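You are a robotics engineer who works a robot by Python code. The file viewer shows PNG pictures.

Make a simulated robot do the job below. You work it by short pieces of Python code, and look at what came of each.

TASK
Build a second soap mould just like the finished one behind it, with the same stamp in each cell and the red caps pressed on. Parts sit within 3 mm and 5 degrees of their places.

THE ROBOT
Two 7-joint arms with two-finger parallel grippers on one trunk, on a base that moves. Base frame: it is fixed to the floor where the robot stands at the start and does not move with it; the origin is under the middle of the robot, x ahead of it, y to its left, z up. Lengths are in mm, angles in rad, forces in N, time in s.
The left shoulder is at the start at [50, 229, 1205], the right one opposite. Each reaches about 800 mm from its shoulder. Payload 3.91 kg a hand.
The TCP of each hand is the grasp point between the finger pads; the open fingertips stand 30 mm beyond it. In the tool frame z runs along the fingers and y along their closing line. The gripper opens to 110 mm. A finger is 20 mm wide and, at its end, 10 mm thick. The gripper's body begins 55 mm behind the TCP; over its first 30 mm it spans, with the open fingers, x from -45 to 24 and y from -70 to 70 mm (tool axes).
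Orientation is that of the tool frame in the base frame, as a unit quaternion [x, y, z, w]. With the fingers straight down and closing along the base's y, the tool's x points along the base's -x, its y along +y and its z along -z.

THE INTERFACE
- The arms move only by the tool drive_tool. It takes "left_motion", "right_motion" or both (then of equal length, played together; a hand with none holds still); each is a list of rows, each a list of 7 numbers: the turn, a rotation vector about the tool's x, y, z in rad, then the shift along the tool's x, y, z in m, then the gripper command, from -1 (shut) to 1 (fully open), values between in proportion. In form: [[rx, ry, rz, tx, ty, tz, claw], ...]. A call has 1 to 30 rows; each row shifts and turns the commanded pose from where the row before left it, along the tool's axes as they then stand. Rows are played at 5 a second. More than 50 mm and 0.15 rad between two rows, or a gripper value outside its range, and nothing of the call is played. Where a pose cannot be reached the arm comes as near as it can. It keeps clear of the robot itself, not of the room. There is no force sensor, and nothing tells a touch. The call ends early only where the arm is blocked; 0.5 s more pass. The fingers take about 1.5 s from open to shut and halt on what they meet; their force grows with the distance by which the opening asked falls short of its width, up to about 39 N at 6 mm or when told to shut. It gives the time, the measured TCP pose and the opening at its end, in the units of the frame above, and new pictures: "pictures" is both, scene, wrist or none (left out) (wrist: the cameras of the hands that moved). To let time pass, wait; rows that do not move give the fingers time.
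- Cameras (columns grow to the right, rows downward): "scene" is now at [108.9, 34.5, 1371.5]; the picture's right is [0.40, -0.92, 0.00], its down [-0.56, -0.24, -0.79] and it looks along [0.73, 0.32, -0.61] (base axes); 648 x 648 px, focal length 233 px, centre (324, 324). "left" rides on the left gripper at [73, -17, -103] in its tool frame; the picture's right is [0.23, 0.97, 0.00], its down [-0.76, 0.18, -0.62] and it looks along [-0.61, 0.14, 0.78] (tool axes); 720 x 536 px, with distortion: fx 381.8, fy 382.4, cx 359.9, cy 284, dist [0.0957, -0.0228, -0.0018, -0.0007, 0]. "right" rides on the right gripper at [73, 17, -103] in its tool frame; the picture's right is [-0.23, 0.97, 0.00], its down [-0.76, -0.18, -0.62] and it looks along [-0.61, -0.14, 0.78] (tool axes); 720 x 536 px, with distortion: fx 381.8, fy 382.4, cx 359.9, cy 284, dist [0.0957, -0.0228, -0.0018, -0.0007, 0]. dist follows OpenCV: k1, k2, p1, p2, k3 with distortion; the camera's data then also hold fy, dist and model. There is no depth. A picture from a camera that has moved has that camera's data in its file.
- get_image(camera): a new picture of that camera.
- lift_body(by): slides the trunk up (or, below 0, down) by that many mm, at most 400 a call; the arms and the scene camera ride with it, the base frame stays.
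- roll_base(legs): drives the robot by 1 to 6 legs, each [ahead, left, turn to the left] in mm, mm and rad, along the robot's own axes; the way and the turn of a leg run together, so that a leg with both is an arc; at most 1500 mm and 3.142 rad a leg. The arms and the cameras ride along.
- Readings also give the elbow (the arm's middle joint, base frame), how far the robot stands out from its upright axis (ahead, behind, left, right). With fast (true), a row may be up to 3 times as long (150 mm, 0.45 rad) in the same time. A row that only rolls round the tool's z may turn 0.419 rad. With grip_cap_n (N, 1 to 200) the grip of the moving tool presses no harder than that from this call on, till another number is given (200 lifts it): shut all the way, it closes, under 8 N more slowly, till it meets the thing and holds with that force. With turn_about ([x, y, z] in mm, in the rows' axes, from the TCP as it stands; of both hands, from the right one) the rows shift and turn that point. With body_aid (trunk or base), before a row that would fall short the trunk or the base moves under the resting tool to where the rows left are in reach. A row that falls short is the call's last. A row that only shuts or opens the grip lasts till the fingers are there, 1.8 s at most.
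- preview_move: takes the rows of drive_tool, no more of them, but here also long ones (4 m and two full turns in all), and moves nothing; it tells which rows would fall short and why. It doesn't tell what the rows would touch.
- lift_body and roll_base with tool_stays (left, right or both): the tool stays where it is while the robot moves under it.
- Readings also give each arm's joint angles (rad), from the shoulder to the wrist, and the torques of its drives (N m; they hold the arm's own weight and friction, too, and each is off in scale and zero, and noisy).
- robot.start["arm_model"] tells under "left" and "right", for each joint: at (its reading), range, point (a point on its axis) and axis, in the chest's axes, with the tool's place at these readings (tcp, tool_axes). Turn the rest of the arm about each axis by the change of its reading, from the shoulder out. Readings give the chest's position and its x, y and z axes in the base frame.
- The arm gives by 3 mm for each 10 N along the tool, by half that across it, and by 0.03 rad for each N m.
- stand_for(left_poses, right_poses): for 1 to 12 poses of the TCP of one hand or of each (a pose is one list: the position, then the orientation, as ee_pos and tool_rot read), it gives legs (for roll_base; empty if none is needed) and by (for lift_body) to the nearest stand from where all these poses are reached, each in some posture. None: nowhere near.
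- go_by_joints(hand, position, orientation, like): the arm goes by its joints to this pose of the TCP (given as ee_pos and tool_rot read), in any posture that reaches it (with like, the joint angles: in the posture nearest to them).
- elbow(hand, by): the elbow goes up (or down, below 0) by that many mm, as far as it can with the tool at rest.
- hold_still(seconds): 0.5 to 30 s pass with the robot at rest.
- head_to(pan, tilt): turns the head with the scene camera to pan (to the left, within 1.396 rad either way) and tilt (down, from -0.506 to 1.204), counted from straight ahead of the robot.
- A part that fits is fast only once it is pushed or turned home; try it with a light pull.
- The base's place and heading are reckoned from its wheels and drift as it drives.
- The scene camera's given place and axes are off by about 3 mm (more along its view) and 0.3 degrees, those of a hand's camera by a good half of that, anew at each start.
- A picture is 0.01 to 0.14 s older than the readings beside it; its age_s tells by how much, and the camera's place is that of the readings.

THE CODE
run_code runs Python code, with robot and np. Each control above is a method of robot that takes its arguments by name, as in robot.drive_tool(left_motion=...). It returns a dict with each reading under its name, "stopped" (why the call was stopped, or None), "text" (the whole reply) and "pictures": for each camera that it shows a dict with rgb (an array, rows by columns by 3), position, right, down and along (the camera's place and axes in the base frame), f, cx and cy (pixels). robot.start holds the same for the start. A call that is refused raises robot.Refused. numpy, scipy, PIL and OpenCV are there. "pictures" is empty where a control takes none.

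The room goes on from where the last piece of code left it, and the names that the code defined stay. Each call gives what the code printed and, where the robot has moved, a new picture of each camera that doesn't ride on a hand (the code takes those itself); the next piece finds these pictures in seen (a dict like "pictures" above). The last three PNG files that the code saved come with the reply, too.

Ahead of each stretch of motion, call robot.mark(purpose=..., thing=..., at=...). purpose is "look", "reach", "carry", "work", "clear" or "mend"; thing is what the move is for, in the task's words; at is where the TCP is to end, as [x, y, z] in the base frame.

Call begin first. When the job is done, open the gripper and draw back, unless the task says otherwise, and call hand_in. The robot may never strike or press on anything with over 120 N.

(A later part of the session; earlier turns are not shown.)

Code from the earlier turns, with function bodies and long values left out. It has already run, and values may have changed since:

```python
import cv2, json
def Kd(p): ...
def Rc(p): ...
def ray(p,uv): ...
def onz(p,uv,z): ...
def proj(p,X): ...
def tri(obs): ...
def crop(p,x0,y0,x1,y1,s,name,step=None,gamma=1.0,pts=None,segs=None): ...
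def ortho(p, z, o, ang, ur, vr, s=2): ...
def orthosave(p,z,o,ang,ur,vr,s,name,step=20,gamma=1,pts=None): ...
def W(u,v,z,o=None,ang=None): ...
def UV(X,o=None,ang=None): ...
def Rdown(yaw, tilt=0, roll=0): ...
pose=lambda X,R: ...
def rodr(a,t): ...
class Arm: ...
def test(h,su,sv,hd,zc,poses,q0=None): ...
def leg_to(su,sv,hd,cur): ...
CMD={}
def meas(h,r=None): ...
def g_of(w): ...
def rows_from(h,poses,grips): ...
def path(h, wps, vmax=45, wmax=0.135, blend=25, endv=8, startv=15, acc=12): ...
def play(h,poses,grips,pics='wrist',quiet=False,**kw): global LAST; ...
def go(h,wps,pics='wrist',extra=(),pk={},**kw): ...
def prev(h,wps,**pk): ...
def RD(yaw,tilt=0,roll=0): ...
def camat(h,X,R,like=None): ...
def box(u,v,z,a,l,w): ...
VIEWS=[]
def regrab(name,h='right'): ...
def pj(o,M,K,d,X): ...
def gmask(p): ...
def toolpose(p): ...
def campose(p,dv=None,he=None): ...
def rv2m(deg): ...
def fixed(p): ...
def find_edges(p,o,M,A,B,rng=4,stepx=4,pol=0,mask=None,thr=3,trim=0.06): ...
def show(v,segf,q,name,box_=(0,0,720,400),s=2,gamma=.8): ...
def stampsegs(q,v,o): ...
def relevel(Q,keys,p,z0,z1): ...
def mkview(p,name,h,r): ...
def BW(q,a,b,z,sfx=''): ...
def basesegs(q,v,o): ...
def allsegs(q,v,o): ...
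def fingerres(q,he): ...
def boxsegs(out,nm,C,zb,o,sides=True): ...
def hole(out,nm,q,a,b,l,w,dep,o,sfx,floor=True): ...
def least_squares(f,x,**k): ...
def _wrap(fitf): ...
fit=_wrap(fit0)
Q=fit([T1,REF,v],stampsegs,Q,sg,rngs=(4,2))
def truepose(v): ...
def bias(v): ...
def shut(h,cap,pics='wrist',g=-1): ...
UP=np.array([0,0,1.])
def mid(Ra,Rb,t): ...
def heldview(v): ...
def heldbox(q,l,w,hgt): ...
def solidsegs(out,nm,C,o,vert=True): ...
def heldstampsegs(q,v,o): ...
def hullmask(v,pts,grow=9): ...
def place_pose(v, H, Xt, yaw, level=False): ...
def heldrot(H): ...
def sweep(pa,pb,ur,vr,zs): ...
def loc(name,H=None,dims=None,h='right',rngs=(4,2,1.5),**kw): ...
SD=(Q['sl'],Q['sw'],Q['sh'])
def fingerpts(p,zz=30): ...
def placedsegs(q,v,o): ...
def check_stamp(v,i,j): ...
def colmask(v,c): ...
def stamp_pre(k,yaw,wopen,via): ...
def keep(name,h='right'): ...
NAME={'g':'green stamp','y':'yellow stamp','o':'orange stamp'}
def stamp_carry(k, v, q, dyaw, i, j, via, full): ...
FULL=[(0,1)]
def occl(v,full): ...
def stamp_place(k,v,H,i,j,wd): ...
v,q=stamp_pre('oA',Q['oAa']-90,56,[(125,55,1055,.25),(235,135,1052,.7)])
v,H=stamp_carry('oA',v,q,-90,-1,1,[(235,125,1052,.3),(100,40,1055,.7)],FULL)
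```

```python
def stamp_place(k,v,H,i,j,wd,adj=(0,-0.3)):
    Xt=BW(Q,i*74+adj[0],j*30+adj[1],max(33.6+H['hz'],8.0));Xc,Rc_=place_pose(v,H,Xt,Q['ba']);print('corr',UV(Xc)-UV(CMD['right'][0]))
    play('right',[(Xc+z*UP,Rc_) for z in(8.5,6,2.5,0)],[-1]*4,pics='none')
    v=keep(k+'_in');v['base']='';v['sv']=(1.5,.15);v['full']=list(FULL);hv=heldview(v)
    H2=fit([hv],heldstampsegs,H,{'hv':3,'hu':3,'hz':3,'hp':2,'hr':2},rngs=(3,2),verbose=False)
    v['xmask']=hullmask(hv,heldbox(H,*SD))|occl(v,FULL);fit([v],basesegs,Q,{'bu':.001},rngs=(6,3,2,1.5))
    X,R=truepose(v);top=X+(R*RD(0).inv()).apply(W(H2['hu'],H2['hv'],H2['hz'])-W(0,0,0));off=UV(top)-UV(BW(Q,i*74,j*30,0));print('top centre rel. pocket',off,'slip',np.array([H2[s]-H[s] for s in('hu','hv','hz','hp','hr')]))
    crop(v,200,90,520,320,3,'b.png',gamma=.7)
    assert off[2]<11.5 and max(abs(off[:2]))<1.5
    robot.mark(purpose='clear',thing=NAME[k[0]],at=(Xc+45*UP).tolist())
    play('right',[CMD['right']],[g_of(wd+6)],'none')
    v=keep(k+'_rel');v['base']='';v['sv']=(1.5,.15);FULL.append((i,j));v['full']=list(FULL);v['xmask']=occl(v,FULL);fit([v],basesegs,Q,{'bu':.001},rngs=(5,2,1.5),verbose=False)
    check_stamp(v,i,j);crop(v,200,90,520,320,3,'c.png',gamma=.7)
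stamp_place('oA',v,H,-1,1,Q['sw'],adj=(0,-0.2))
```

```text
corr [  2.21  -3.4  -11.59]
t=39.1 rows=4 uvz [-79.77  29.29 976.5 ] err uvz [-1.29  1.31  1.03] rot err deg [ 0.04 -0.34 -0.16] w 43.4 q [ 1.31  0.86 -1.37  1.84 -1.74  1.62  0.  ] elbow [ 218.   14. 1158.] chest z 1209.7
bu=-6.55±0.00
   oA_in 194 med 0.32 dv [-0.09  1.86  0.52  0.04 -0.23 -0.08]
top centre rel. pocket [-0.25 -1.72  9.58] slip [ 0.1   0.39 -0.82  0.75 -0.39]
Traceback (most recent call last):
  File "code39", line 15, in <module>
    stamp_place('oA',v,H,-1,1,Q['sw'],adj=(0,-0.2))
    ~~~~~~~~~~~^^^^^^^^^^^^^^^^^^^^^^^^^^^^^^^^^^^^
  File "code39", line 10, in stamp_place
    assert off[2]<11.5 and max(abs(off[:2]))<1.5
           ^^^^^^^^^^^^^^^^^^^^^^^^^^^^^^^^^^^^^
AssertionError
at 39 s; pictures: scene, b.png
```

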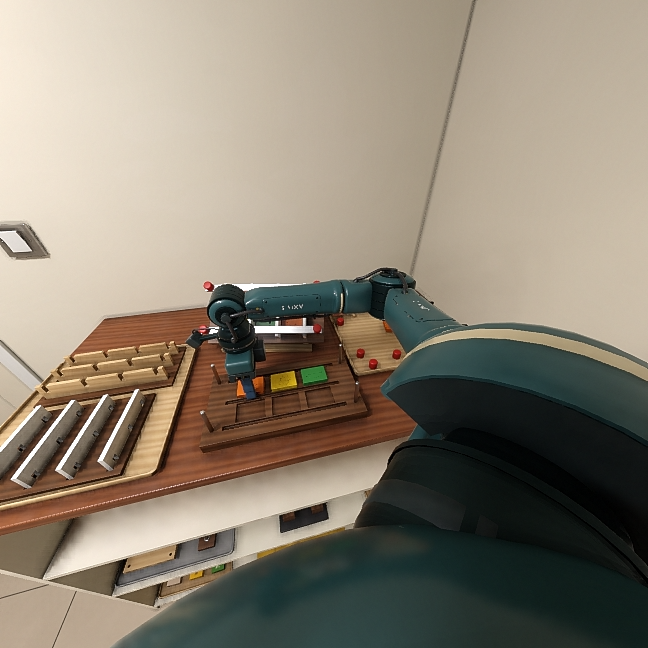

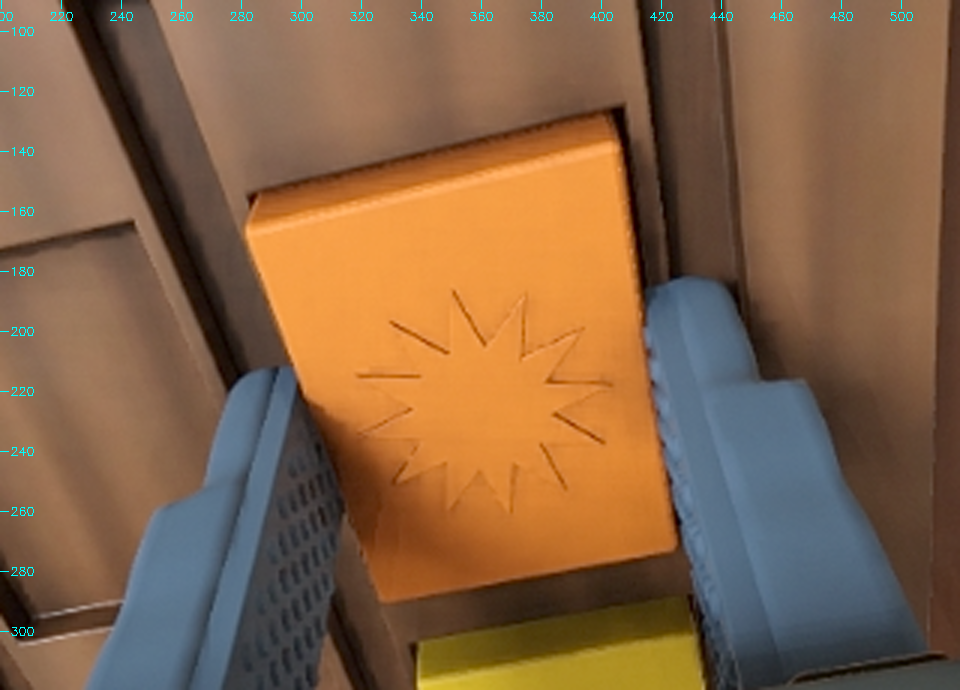

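```python
def stamp_release(k,i,j,wd):
    robot.mark(purpose='clear',thing=NAME[k[0]],at=(CMD['right'][0]+45*UP).tolist())
    play('right',[CMD['right']],[g_of(wd+6)],'none')
    v=keep(k+'_rel');v['base']='';v['sv']=(1.5,.15);FULL.append((i,j));v['full']=list(FULL);v['xmask']=occl(v,FULL);fit([v],basesegs,Q,{'bu':.001},rngs=(6,3,2,1.5),verbose=False)
    check_stamp(v,i,j);crop(v,200,90,520,320,3,'c.png',gamma=.7);return v
v=stamp_release('oA',-1,1,Q['sw'])
```

```text
t=39.6 rows=1 uvz [-79.79  29.19 976.2 ] err uvz [-1.3   1.21  0.73] rot err deg [ 0.11 -0.26 -0.09] w 49.9 q [ 1.31  0.86 -1.37  1.84 -1.74  1.61  0.  ] elbow [ 218.   14. 1158.] chest z 1209.7
placed off [-0.74 -1.28  9.81] a,p,r [-0.13  0.01 -0.19]
at 40 s; pictures: scene, c.png
```

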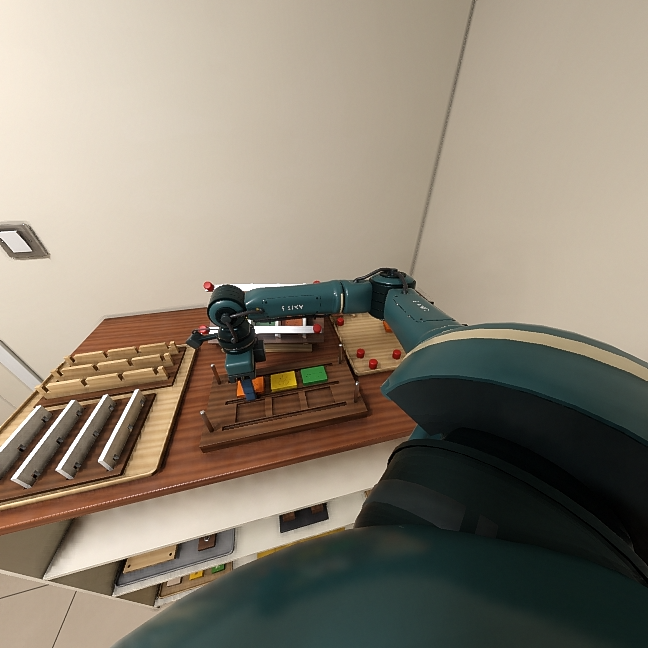

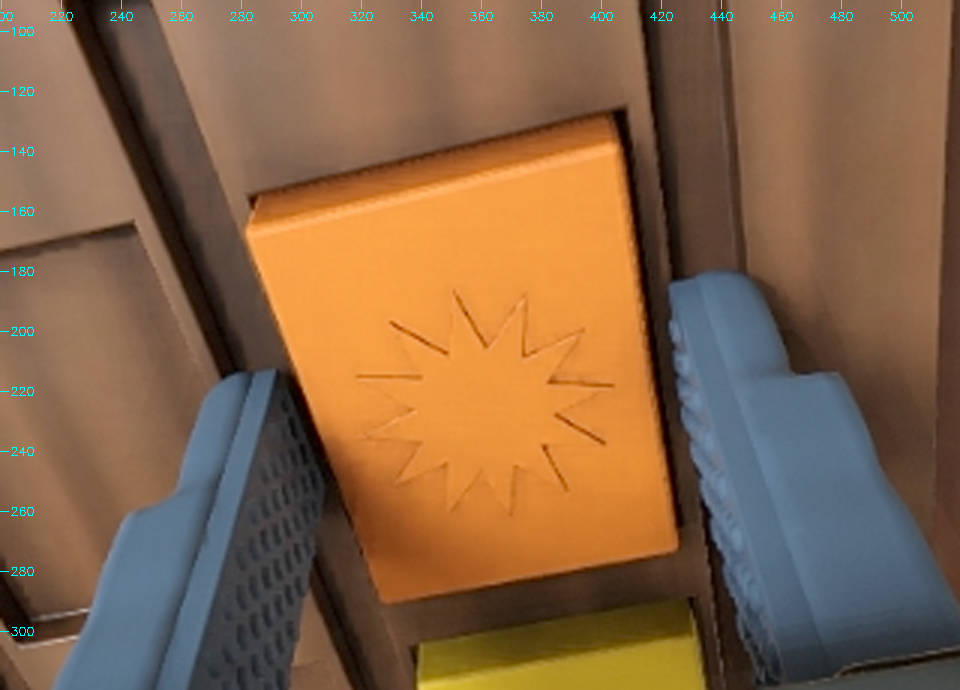

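```python
print(v['dv'],UV(truepose(v)[0]),v['res'].size)
keys,idx,t,uv,nr,_=v['obs']
for i,k in enumerate(keys): print(k,(idx==i).sum(),np.round(np.median(v['res'][idx==i]),2),end=' | ')
show(v,basesegs,Q,'a.png',(30,0,530,330),3,gamma=.6)
```

```text
[ 0.4   2.01  0.05 -0.05  0.04 -0.12] [-81.01  30.25 977.42] 186
g-1b0 20 -0.85 | g-1t2 15 -0.33 | g-1t3 5 -1.22 | g0t0 2 1.22 | g0b0 16 0.17 | g0t2 15 1.15 | g0t3 6 -0.89 | g1t0 9 -0.52 | g1t2 8 0.25 | g1t3 8 -0.02 | p-1-1b0 32 0.27 | p-1-1t3 29 0.13 | p0-1t2 5 -1.27 | p0-1t3 1 1.5 | Bt2 15 -0.3 |
at 40 s; pictures: a.png
```

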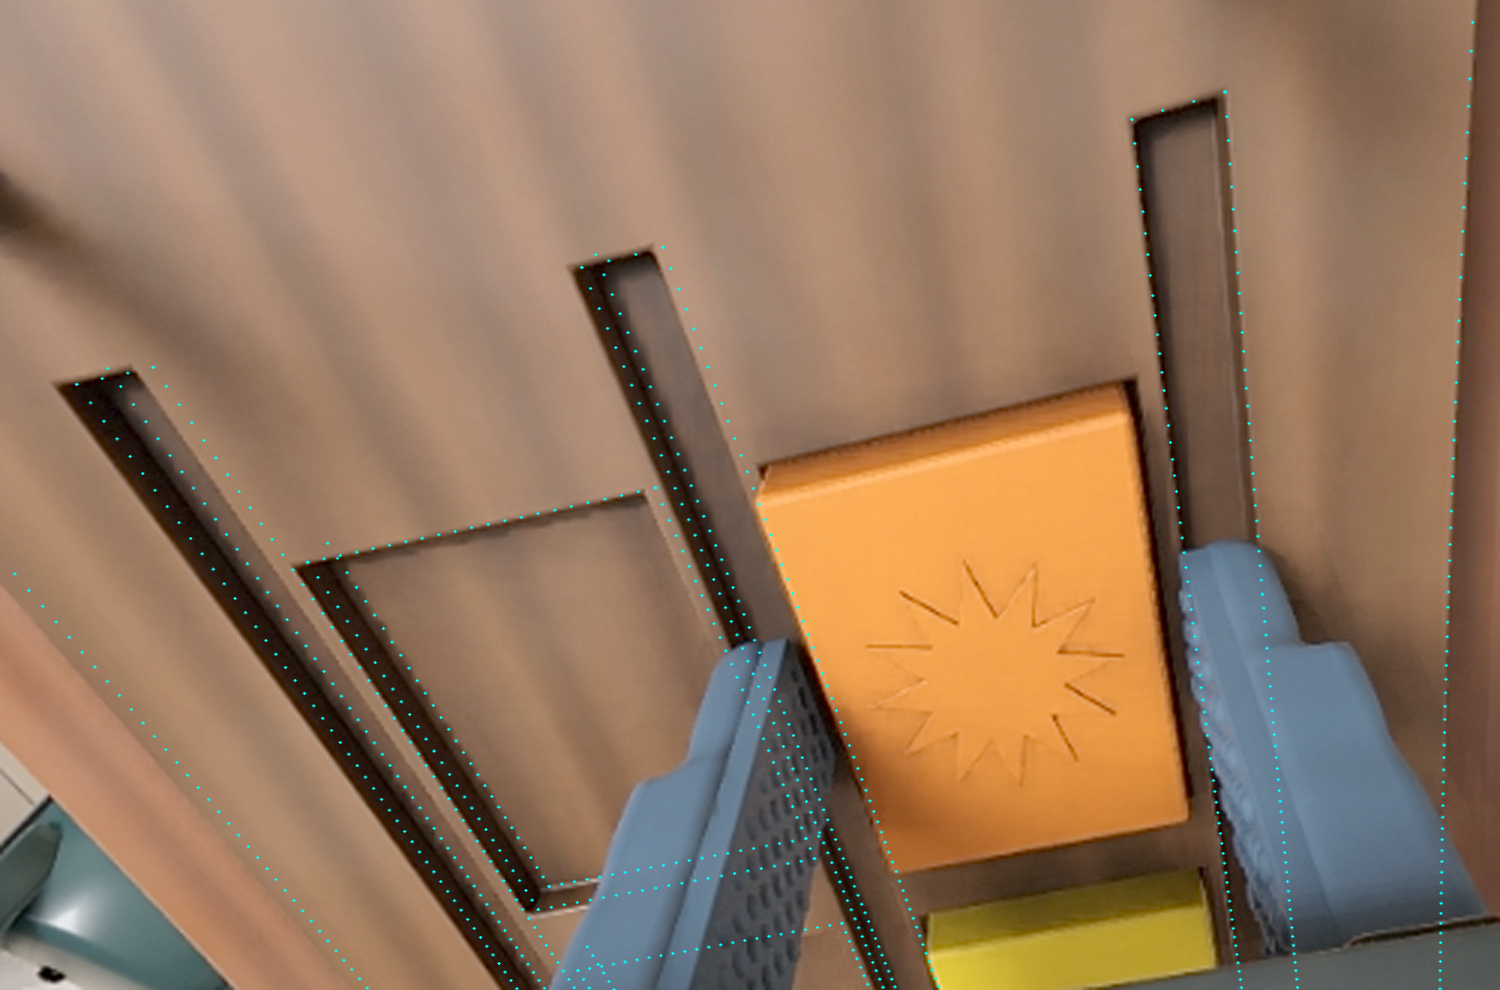

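```python
def basesegs(q,v,o):
    out={};sfx=v.get('base')
    if sfx is None: return out
    for j in v.get('grooves',(-1,0,1)): hole(out,'g%d'%j,q,0,j*q['gp'],q['gl'],q['gw'],q['gd'],o,sfx,floor=False)
    for i in(-1,0,1):
        for j in(-1,1):
            if (i,j) not in v.get('full',()): hole(out,'p%d%d'%(i,j),q,i*q['pu'],j*q['gp']/2,q['pl'],q['pw'],q['pd'],o,sfx,floor=False)
    out={k:(a[0],a[1],1) for k,a in out.items()}
    boxsegs(out,'B',np.array([BW(q,x*q['bl']/2,y*q['bw']/2,0,sfx) for x,y in[(-1,-1),(1,-1),(1,1),(-1,1)]]),q['bz']-q['bh'],o,sides=False)
    for i,j in v.get('full',()):
        if 'P%d%du'%(i,j) in q: boxsegs(out,'S%d%d'%(i,j),np.array([BW(q,i*q['pu']+q['P%d%du'%(i,j)]+x*q['sl']/2,j*q['gp']/2+q['P%d%dv'%(i,j)]+y*q['sw']/2,q['Pz'],sfx) for x,y in[(-1,-1),(1,-1),(1,1),(-1,1)]]),0,o,sides=False)
    return out
def coarse(v,segf,q,span=(4,4,4),step=0.5,prior=3.):
    v['dv']=np.zeros(6);o,M=campose(v);K,d=Kd(v)
    if 'mask' not in v: v['mask']=gmask(v)
    mk=v['mask']|v.get('xmask',0);Xs=[];Ns=[];Ps=[]
    for e in segf(q,v,o).values():
        n=int(np.clip(np.linalg.norm(e[1]-e[0])/2.5,3,100));X=e[0]+np.linspace(.06,.94,n)[:,None]*(e[1]-e[0]);X=X[(X-o)@M[2]>20]
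        if not len(X): continue
        uv=pj(o,M,K,d,X);tg=pj(o,M,K,d,X+1e-3*(e[1]-e[0]))-uv;tg/=np.linalg.norm(tg,axis=1)[:,None]+1e-12
        ok=(uv[:,0]>12)&(uv[:,0]<mk.shape[1]-12)&(uv[:,1]>12)&(uv[:,1]<mk.shape[0]-12);ok[ok]&=mk[uv[ok,1].astype(int),uv[ok,0].astype(int)]==0
        Xs.append(X[ok]);Ns.append(np.c_[-tg[ok,1],tg[ok,0]]);Ps.append(np.full(ok.sum(),e[2] if len(e)>2 else 0))
    X,N,Pp=map(np.concatenate,(Xs,Ns,Ps))
    im=cv2.GaussianBlur(v['rgb'].astype(np.float32),(0,0),1.0);gx=cv2.Sobel(im,-1,1,0)/8;gy=cv2.Sobel(im,-1,0,1)/8
    G=np.stack(np.meshgrid(*[np.arange(-s,s+.01,step) for s in span],indexing='ij'),-1).reshape(-1,3);sc=[]
    for c in np.array_split(G,max(1,len(G)//500)):
        uv=pj(o,M,K,d,X[None]-c[:,None]).astype(np.float32);a=cv2.remap(gx,uv[...,0],uv[...,1],cv2.INTER_LINEAR)*N[None,:,0,None]+cv2.remap(gy,uv[...,0],uv[...,1],cv2.INTER_LINEAR)*N[None,:,1,None]
        g=np.where(Pp[None]==0,np.linalg.norm(a,axis=-1)/1.732,Pp[None]*a.mean(-1));sc.append(np.tanh(g/6).mean(1))
    sc=np.concatenate(sc)-0.01*(G**2).sum(1)/prior**2;b=sc.argmax();v['dv'][:3]=G[b];return G[b],sc[b]
Vn={p['name']:p for p in VIEWS}
BV=[Vn[n] for n in('yA_hov','yA_in','gA_hov','gA_in','oA_hov','oA_rel')]
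for p in BV:
    old=p['dv'].copy();p['sv']=(1.5,.15);print(p['name'],old,coarse(p,basesegs,Q));fit([p],basesegs,Q,{'bu':.001},rngs=(2.5,1.5))
show(Vn['oA_rel'],basesegs,Q,'a.png',(30,0,530,330),3,gamma=.6);check_stamp(Vn['oA_rel'],-1,1);
```

```text
yA_hov [-0.23 -0.37 -0.4  -0.05 -0.01  0.02] (array([ 0. , -0.5, -0.5]), np.float64(0.90183720044264))
bu=-6.55±0.00
   yA_hov 747 med 0.14 dv [-0.25 -0.34 -0.44 -0.08 -0.03  0.01]
yA_in [ 0.33 -1.38 -0.2   0.1  -0.1   0.13] (array([ 0.5, -1.5, -0.5]), np.float64(0.9098663387959943))
bu=-6.55±0.00
   yA_in 723 med 0.15 dv [ 0.35 -1.44 -0.35  0.03 -0.18  0.1 ]
gA_hov [ 0.07 -0.06 -0.87 -0.02 -0.06  0.  ] (array([ 0. ,  0. , -0.5]), np.float64(0.856396916609096))
bu=-6.55±0.00
   gA_hov 350 med 0.13 dv [ 0.   -0.04 -0.77  0.04 -0.04  0.03]
gA_in [-0.02 -0.57 -0.35  0.19 -0.18  0.09] (array([ 0. , -0.5, -0.5]), np.float64(0.8590701821835356))
bu=-6.55±0.00
   gA_in 411 med 0.19 dv [-0.06 -0.53 -0.35  0.18 -0.21  0.08]
oA_hov [ 0.45  1.57 -0.45 -0.03  0.04  0.01] (array([ 0.5,  1.5, -0.5]), np.float64(0.8234554522069073))
bu=-6.55±0.00
   oA_hov 192 med 0.19 dv [ 0.5   1.57 -0.51 -0.01  0.04  0.03]
oA_rel [ 0.4   2.01  0.05 -0.05  0.04 -0.12] (array([ 1. ,  1.5, -2.5]), np.float64(0.8460517459467951))
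bu=-6.55±0.00
   oA_rel 218 med 0.19 dv [ 1.07  1.61 -2.2  -0.03  0.02  0.04]
placed off [-0.26 -0.66  7.59] a,p,r [ 0.03  0.05 -0.15]
at 40 s; pictures: a.png
```

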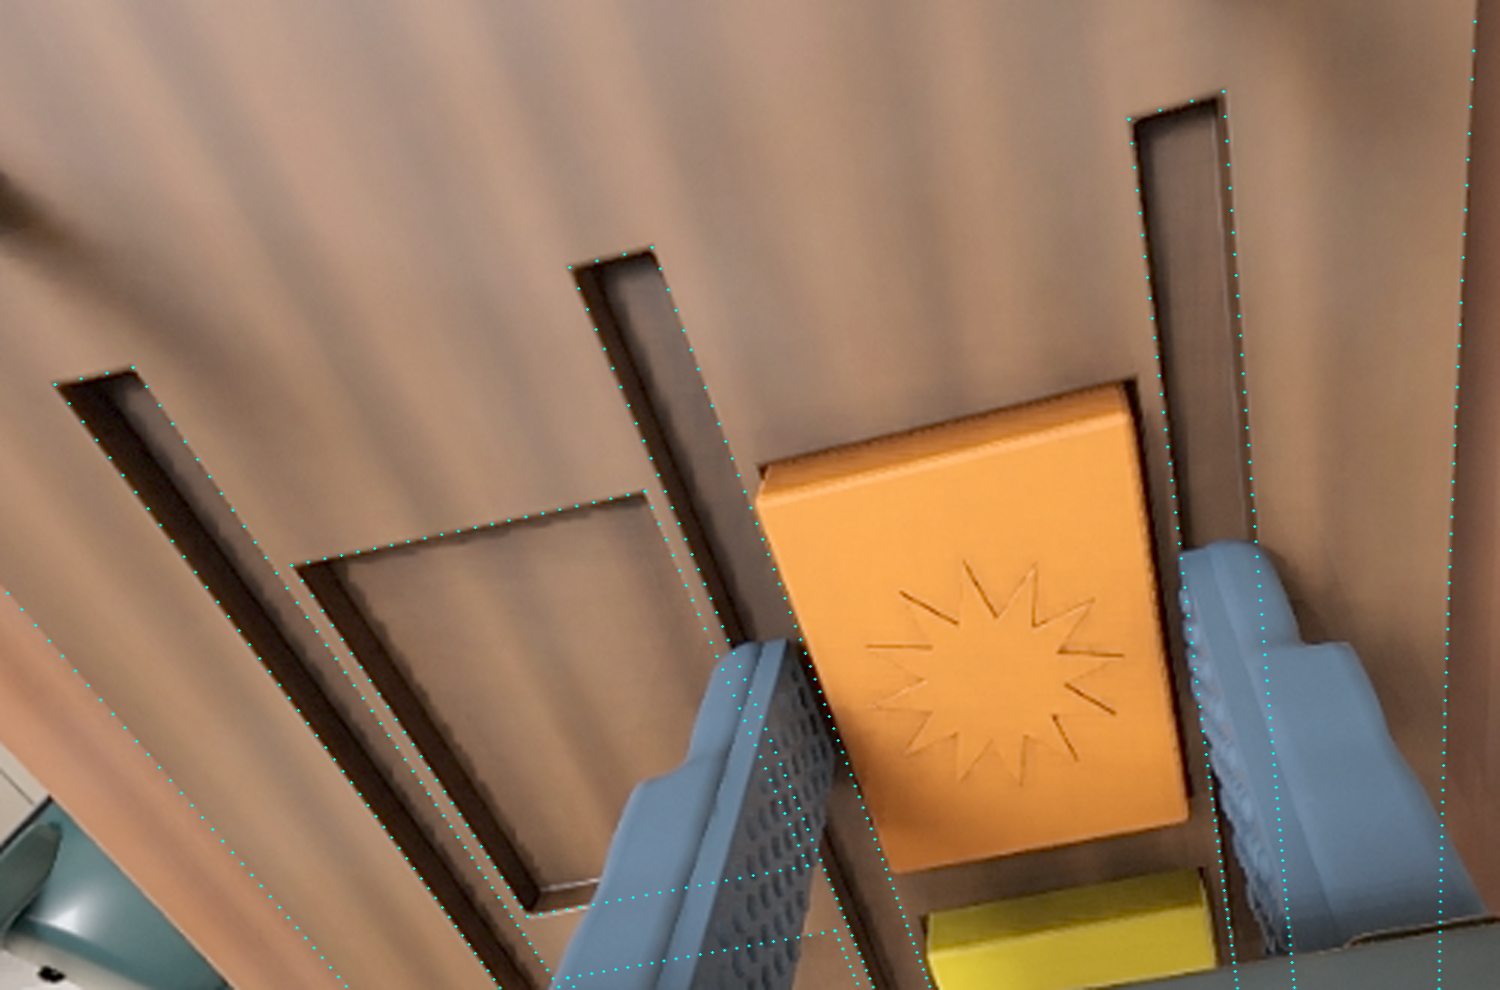

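```python
def locate(v,xmask=None,segf=None,verbose=True,span=(4,4,4)):
    segf=segf or basesegs;v['base']='';v['sv']=(1.5,.15);v['full']=list(FULL);v['dv']=np.zeros(6)
    v['xmask']=occl(v,FULL)|(0 if xmask is None else xmask);c=coarse(v,segf,Q,span)
    fit([v],segf,Q,{'bu':.001},rngs=(2.5,1.5),verbose=False)
    if verbose: print(v['name'],'score %.2f'%c[1],'n',v['res'].size,'med %.2f'%np.median(abs(v['res'])),'dv',v['dv'],'bias',UV(W(0,0,0)+bias(v)[0]),np.degrees(bias(v)[1].as_rotvec()))
def stamp_carry(k,v,q,dyaw,i,j,via):
    dX,dR=bias(v);Rg=dR.inv()*RD(q[k+'a']+dyaw);Xg=W(q[k+'u'],q[k+'v'],Q['szt']+24.2)-dX
    go('right',[(Xg+10*UP,Rg,None,12),(Xg,Rg,None,8)],pics='none',pk=dict(blend=4,startv=10,endv=5),quiet=True)
    r=shut('right',20,'none');wd=Q['sl'] if dyaw%180==0 else Q['sw']
    assert wd-3<r['right_width']<wd+1
    Xp=BW(Q,i*74+1,j*30-2,0);Rp=RD(Q['ba']+dyaw);X0,Ra=CMD['right']
    robot.mark(purpose='carry',thing=NAME[k[0]],at=(Xp+34*UP).tolist())
    wps=[(X0+45*UP,Ra,None)]+[(W(u,vv,z),mid(Ra,Rp,t),None) for u,vv,z,t in via]+[(Xp+85*UP,Rp,None),(Xp+45*UP,Rp,None,14)]
    go('right',wps,pk=dict(blend=35,endv=5),pics='none')
    v=keep(k+'_hov');hv=heldview(v)
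    H=fit([hv],heldstampsegs,{**Q,'hu':0,'hv':0,'hz':-25,'ha':-dyaw,'hp':0,'hr':0},{'hu':1,'hv':3,'hz':3,'ha':1,'hp':1,'hr':1},rngs=(6,3,2))
    locate(v,hullmask(hv,heldbox(H,*SD)))
    show(v,basesegs,Q,'a.png');show(hv,heldstampsegs,H,'b.png',(240,100,480,330),3)
    return v,H
def stamp_place(k,v,H,i,j,wd,adj=(0,0)):
    Xt=BW(Q,i*74+adj[0],j*30+adj[1],max(33.6+H['hz'],8.0));Xc,Rc_=place_pose(v,H,Xt,Q['ba']);print('corr',UV(Xc)-UV(CMD['right'][0]))
    play('right',[(Xc+z*UP,Rc_) for z in(8.5,6,2.5,0)],[-1]*4,pics='none')
    v=keep(k+'_in');hv=heldview(v)
    H2=fit([hv],heldstampsegs,H,{'hv':3,'hu':3,'hz':3,'hp':2,'hr':2},rngs=(3,2),verbose=False)
    locate(v,hullmask(hv,heldbox(H,*SD)))
    X,R=truepose(v);top=X+(R*RD(0).inv()).apply(W(H2['hu'],H2['hv'],H2['hz'])-W(0,0,0));off=UV(top)-UV(BW(Q,i*74,j*30,0));print('top centre rel. pocket',off,'slip',np.array([H2[s]-H[s] for s in('hu','hv','hz','hp','hr')]))
    crop(v,200,90,520,320,3,'b.png',gamma=.7)
    assert off[2]<11.5 and max(abs(off[:2]))<1.5
    return stamp_release(k,i,j,wd)
def stamp_release(k,i,j,wd):
    robot.mark(purpose='clear',thing=NAME[k[0]],at=(CMD['right'][0]+45*UP).tolist())
    play('right',[CMD['right']],[g_of(wd+6)],'none',quiet=True)
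    v=keep(k+'_rel');FULL.append((i,j));locate(v,verbose=False)
    check_stamp(v,i,j);crop(v,200,90,520,320,3,'c.png',gamma=.7);return v
v,q=stamp_pre('oB',Q['oBa']-90,56,[(40,35,1055,.25),(200,75,1055,.65)])
```

```text
t=43.2 rows=16 uvz [353.12 202.2  982.7 ] err uvz [-1.73  0.22  0.22] rot err deg [ 0.21 -0.35 -0.21] w 56.1 q [ 1.15  1.58 -1.28  1.2  -1.52  1.45 -2.66] elbow [ 402.  -93. 1205.] chest z 1206.7
oBu=354.66±0.75 oBv=202.39±0.75 oBa=76.28±0.19
   oB_pre 139 med 0.13 dv [-0.06 -0.04  1.09 -0.01  0.02 -0.  ]
shift [np.float64(-0.19), np.float64(0.42), np.float64(0.1)] bias [-2.22  1.02  0.76] [ 0.22 -0.28 -0.14]
at 43 s; pictures: scene, a.png
```

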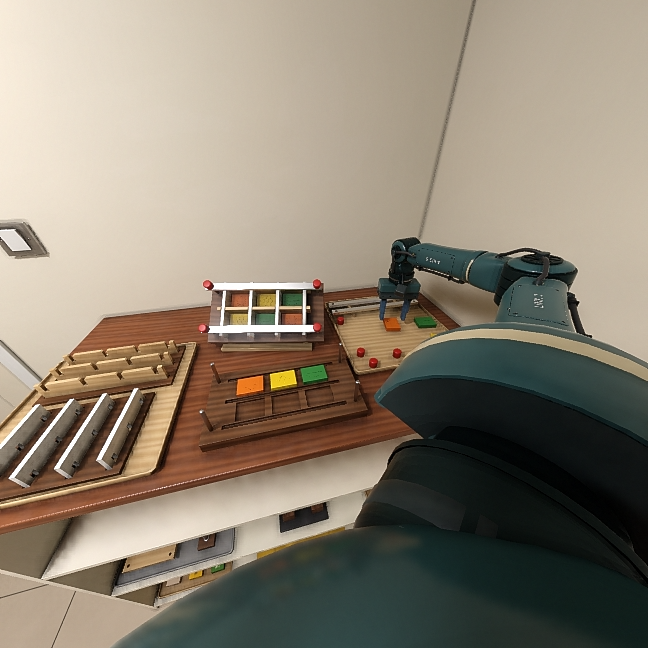

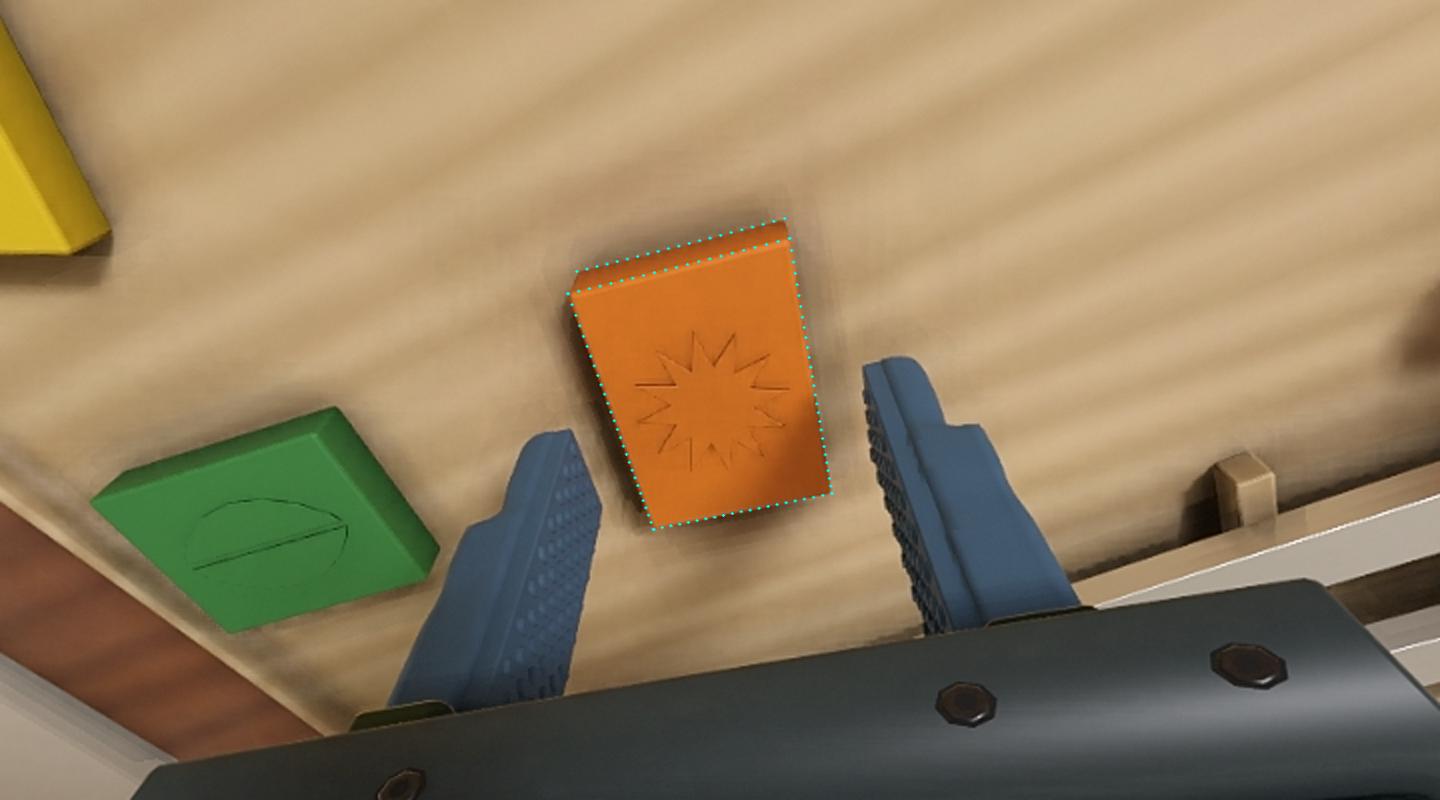

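```python
v,H=stamp_carry('oB',v,q,-90,1,-1,[(270,115,1055,.35),(135,10,1058,.85)])
```

```text
t=45.1 rows=1 uvz [354.11 199.51 961.2 ] err uvz [-2.77 -1.87  1.48] rot err deg [ 0.01 -0.04  0.12] w 43.2 q [ 1.11  1.57 -1.3   1.18 -1.5   1.4  -2.67] elbow [ 401.  -92. 1202.] chest z 1206.7
t=48.9 rows=17 uvz [ 65.91 -28.58 985.  ] err uvz [-2.7   1.32 -2.06] rot err deg [ 0.26 -0.22 -0.04] w 43.2 q [ 1.11  1.4  -1.21  2.33 -1.69  1.55 -0.02] elbow [ 366.  -57. 1182.] chest z 1206.6
hu=0.37±0.10 hv=1.04±0.13 hz=-26.42±0.31 ha=89.88±0.21 hp=0.49±0.28 hr=0.09±0.55
   held 113 med 0.10 dv [-0.  0.  0. -0.  0.  0.]
oB_hov score 0.72 n 221 med 0.18 dv [ 1.13  0.75 -1.09 -0.12 -0.01 -0.02] bias [-2.35  1.72 -1.82] [ 0.12 -0.26 -0.12]
at 49 s; pictures: scene, a.png, b.png
```

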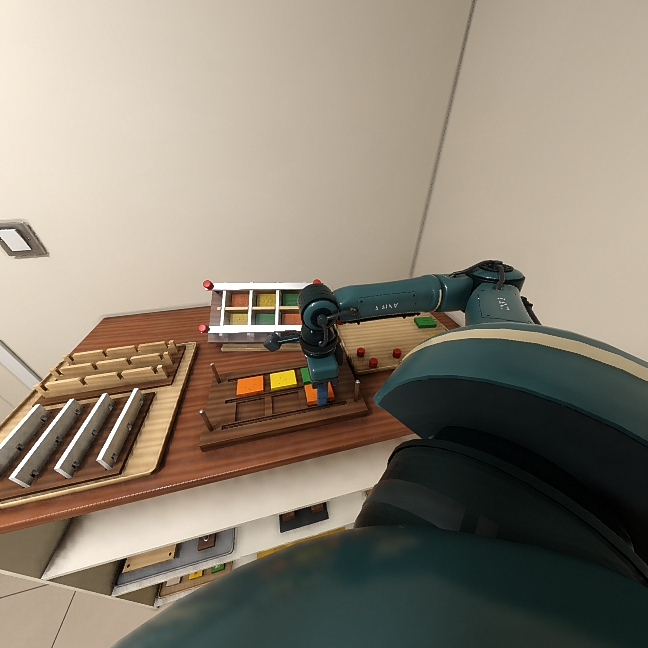

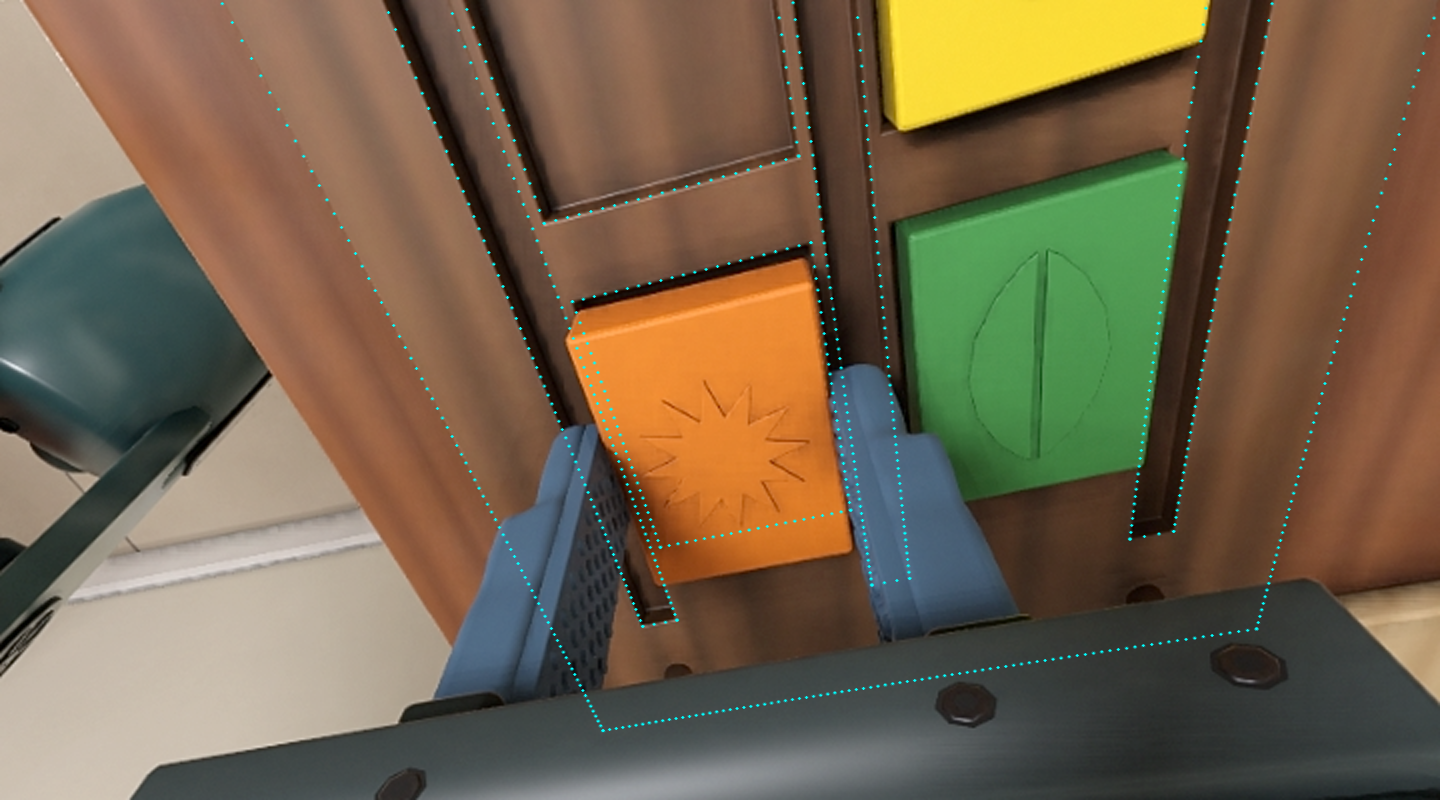

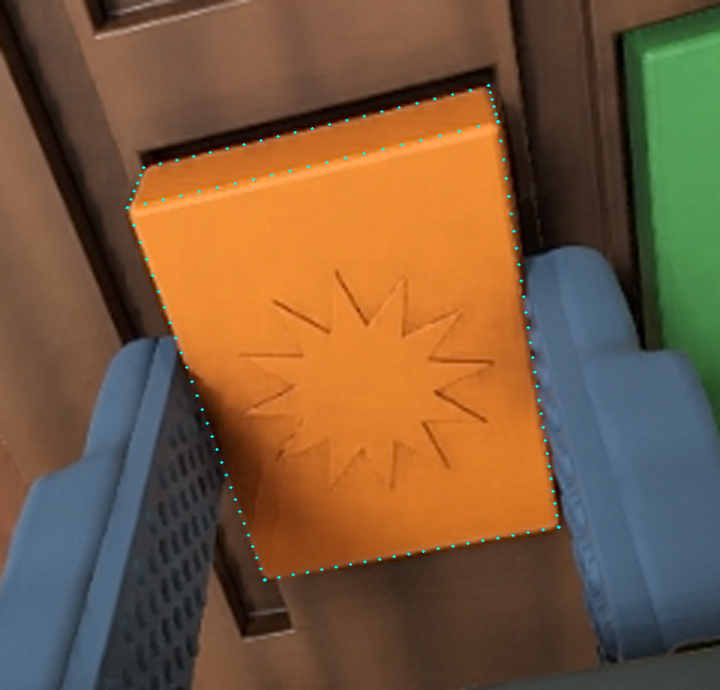

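```python
v=stamp_place('oB',v,H,1,-1,Q['sw'])
```

```text
corr [ 0.3   0.64 -8.76]
t=50.0 rows=4 uvz [ 66.67 -28.91 977.3 ] err uvz [-2.24  0.35 -1.  ] rot err deg [ 0.03 -0.19  0.04] w 43.2 q [ 1.1   1.4  -1.22  2.33 -1.71  1.54 -0.04] elbow [ 370.  -55. 1181.] chest z 1206.6
oB_in score 0.69 n 179 med 0.18 dv [ 1.66 -0.33 -0.63 -0.05  0.02 -0.01] bias [-0.08  2.06 -1.5 ] [ 0.04 -0.17  0.02]
top centre rel. pocket [1.94 0.41 8.99] slip [-0.12 -0.37  0.67 -0.46  0.08]
Traceback (most recent call last):
  File "code45", line 2, in <module>
    v=stamp_place('oB',v,H,1,-1,Q['sw'])
  File "code43", line 29, in stamp_place
    assert off[2]<11.5 and max(abs(off[:2]))<1.5
           ^^^^^^^^^^^^^^^^^^^^^^^^^^^^^^^^^^^^^
AssertionError
at 50 s; pictures: scene, b.png
```

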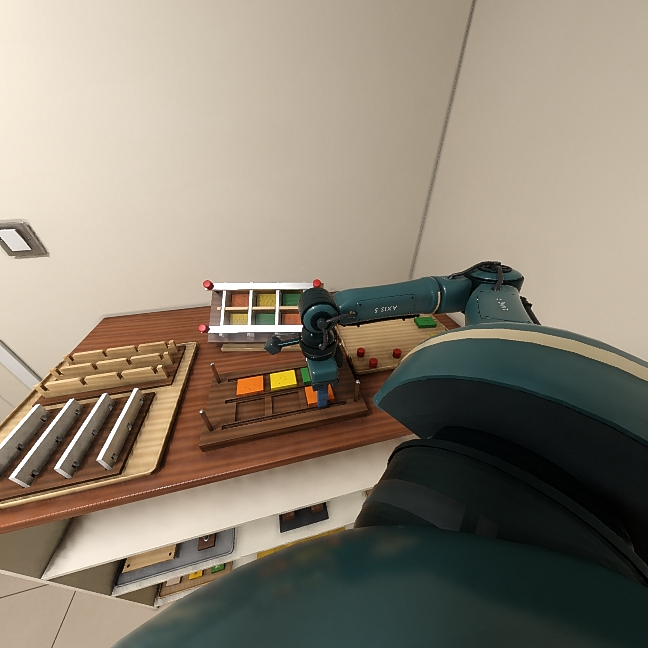

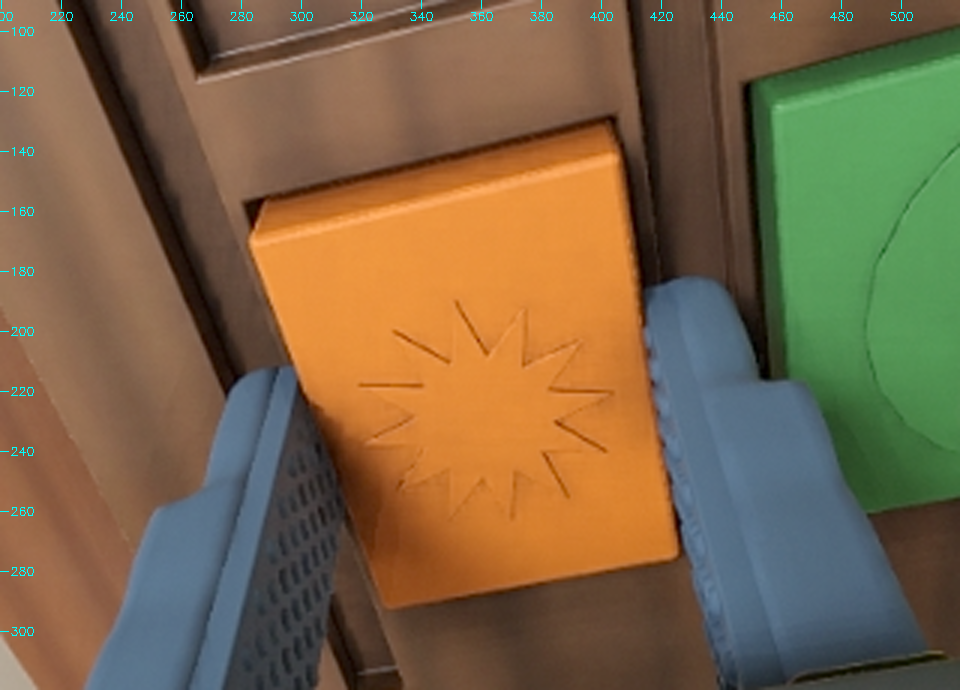

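```python
vin=VIEWS[-1]
v=stamp_release('oB',1,-1,Q['sw'])
for p in (Vn.setdefault('oB_hov',[a for a in VIEWS if a['name']=='oB_hov'][0]),vin,v):
    keys,idx,t,uv,nr,_=p['obs'];print(p['name'],UV(truepose(p)[0]),' | '.join(f"{k} {(idx==i).sum()} {np.median(p['res'][idx==i]):.2f}" for i,k in enumerate(keys)))
show(vin,basesegs,Q,'a.png',(180,0,660,340),3,gamma=.6)
```

```text
placed off [0.48 0.45 7.4 ] a,p,r [ 0.11 -0.13 -0.26]
oB_hov [ 66.25 -28.18 985.24] g-1t0 18 -0.30 | g-1t1 4 0.49 | g-1t2 12 -0.42 | g0t0 15 -0.05 | g0t2 15 -0.01 | g1t0 5 -0.21 | g1t1 5 0.11 | g1t2 22 -0.04 | p0-1t0 30 -0.19 | p0-1t1 32 -0.14 | p0-1t2 18 -0.21 | p1-1t3 27 -0.14 | Bt0 18 0.35
oB_in [ 68.83 -27.2  976.8 ] g-1t0 17 -0.31 | g-1t2 13 -0.41 | g0t0 14 -0.05 | g0t2 13 -0.05 | g1t0 5 -0.26 | g1t2 22 0.01 | p0-1t0 27 -0.20 | p0-1t1 34 0.02 | p0-1t2 16 -0.26 | p1-1t3 1 0.52 | Bt0 17 0.45
oB_rel [ 67.05 -27.1  976.69] g-1t0 19 -0.32 | g-1t1 4 0.45 | g-1t2 19 -0.15 | g0t0 16 0.05 | g0t1 1 0.14 | g0t2 14 0.06 | g1t0 5 -0.37 | g1t1 5 0.21 | g1t2 22 -0.02 | p0-1t0 29 -0.21 | p0-1t1 34 -0.02 | p0-1t2 18 -0.25 | Bt0 17 0.48
at 51 s; pictures: scene, c.png, a.png
```

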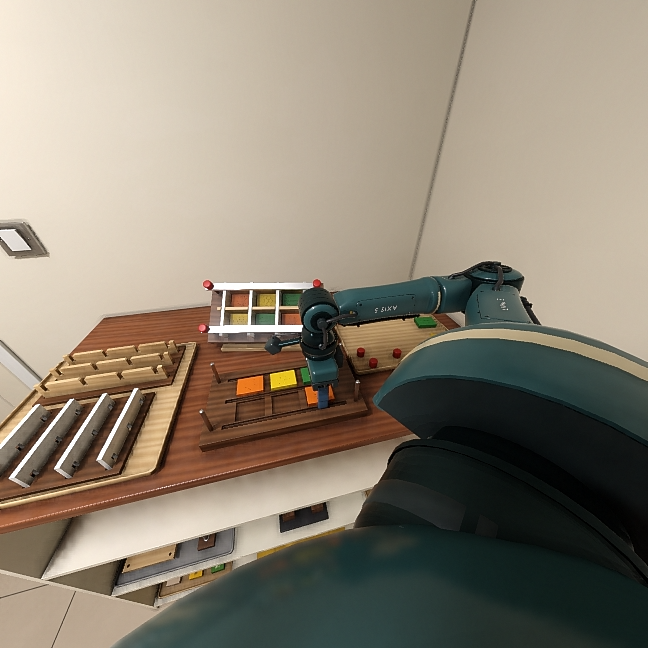

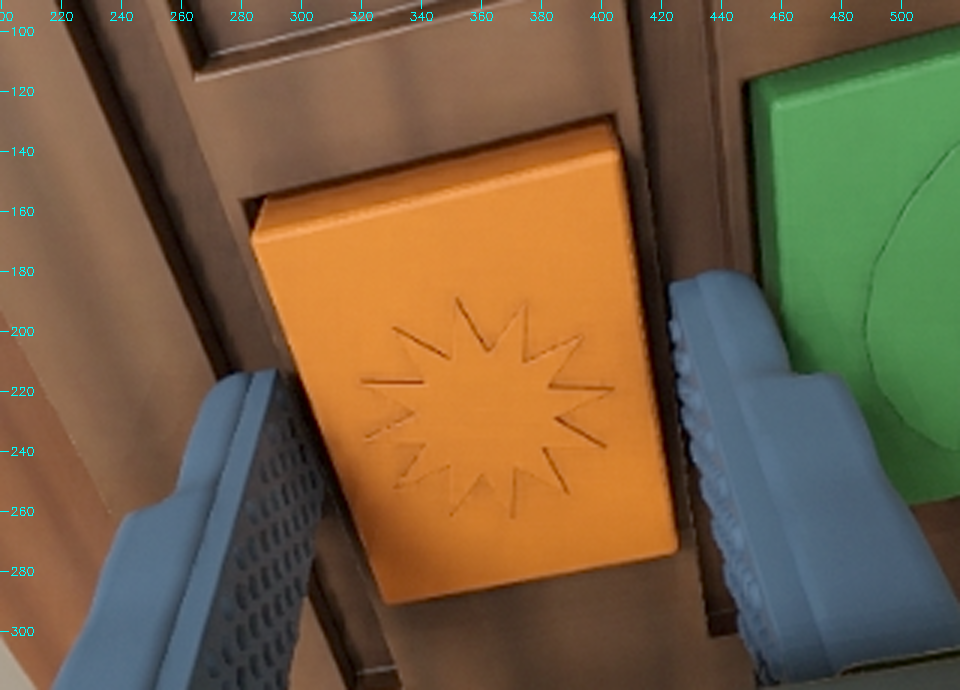

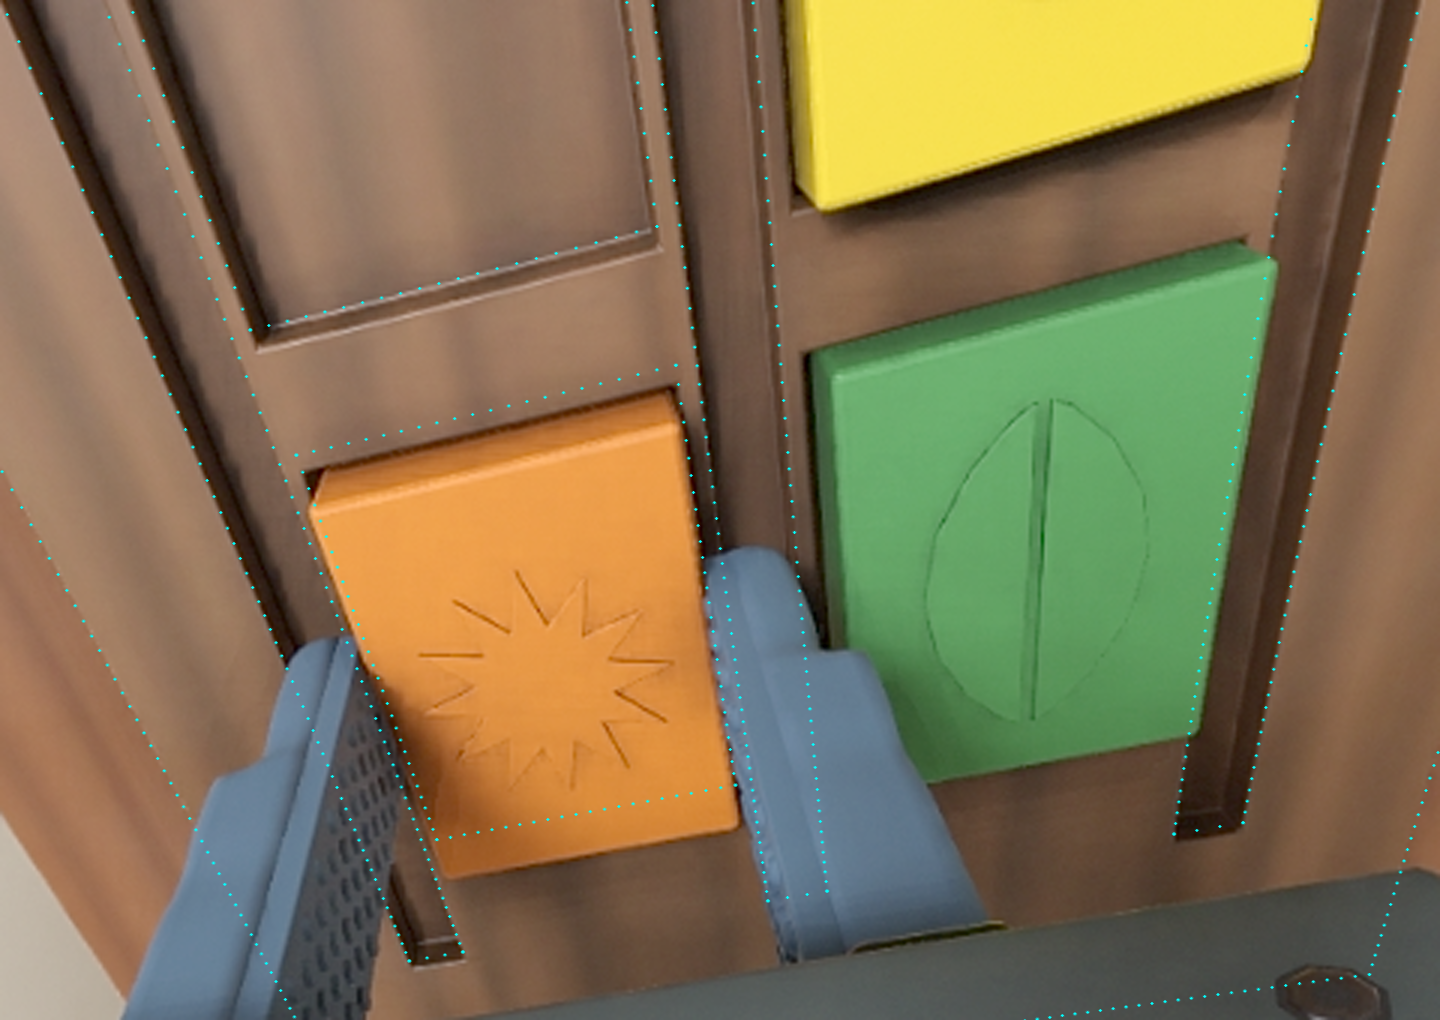

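```python
def stamp_pre(k,yaw,wopen,via):
    Rg=RD(yaw);Xg=W(Q[k+'u']+2,Q[k+'v']-1,Q['szt']+24.2)
    X0,Ra=CMD['right'];wps=[(X0+45*UP,Ra,None)]
    for (u,vv,z,t) in via: wps.append((W(u,vv,z),mid(Ra,Rg,t),None))
    wps[-1]=(wps[-1][0],wps[-1][1],g_of(wopen))
    wps+=[(Xg+55*UP,Rg,g_of(wopen)),(Xg+22*UP,Rg,None,20)]
    robot.mark(purpose='reach',thing=NAME[k[0]],at=Xg.tolist())
    r=go('right',wps,pk=dict(blend=35),pics='none')
    v=keep(k+'_pre');v['stamps']=[k];v['sv']=(2,.1);print(coarse(v,stampsegs,Q,(5,5,4)))
    q=fit([v],stampsegs,Q,{k+'u':2,k+'v':2,k+'a':2},rngs=(3,2))
    print('shift',[round(q[k+s]-Q[k+s],2) for s in 'uva'],'bias',UV(W(0,0,0)+bias(v)[0]),np.degrees(bias(v)[1].as_rotvec()))
    show(v,stampsegs,q,'a.png');return v,q
v,q=stamp_pre('gB',Q['gBa']-90,56,[(110,-5,1056,.1),(260,75,1050,.5)])
```

```text
t=54.2 rows=15 uvz [465.95 184.53 981.3 ] err uvz [-2.8  -1.17 -1.18] rot err deg [ 0.08 -0.24 -0.27] w 56.0 q [ 1.09  1.65 -1.31  0.92 -1.41  1.42 -1.53] elbow [ 415. -108. 1214.] chest z 1203.3
(array([3., 1., 0.]), np.float64(0.9258006443747656))
gBu=467.04±1.42 gBv=185.28±1.42 gBa=-8.73±0.19
   gB_pre 140 med 0.12 dv [ 1.36  0.52 -0.24 -0.03 -0.01  0.  ]
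shift [np.float64(0.3), np.float64(-1.43), np.float64(-0.23)] bias [-1.54  0.74 -1.03] [ 0.03 -0.23 -0.22]
at 54 s; pictures: scene, a.png
```

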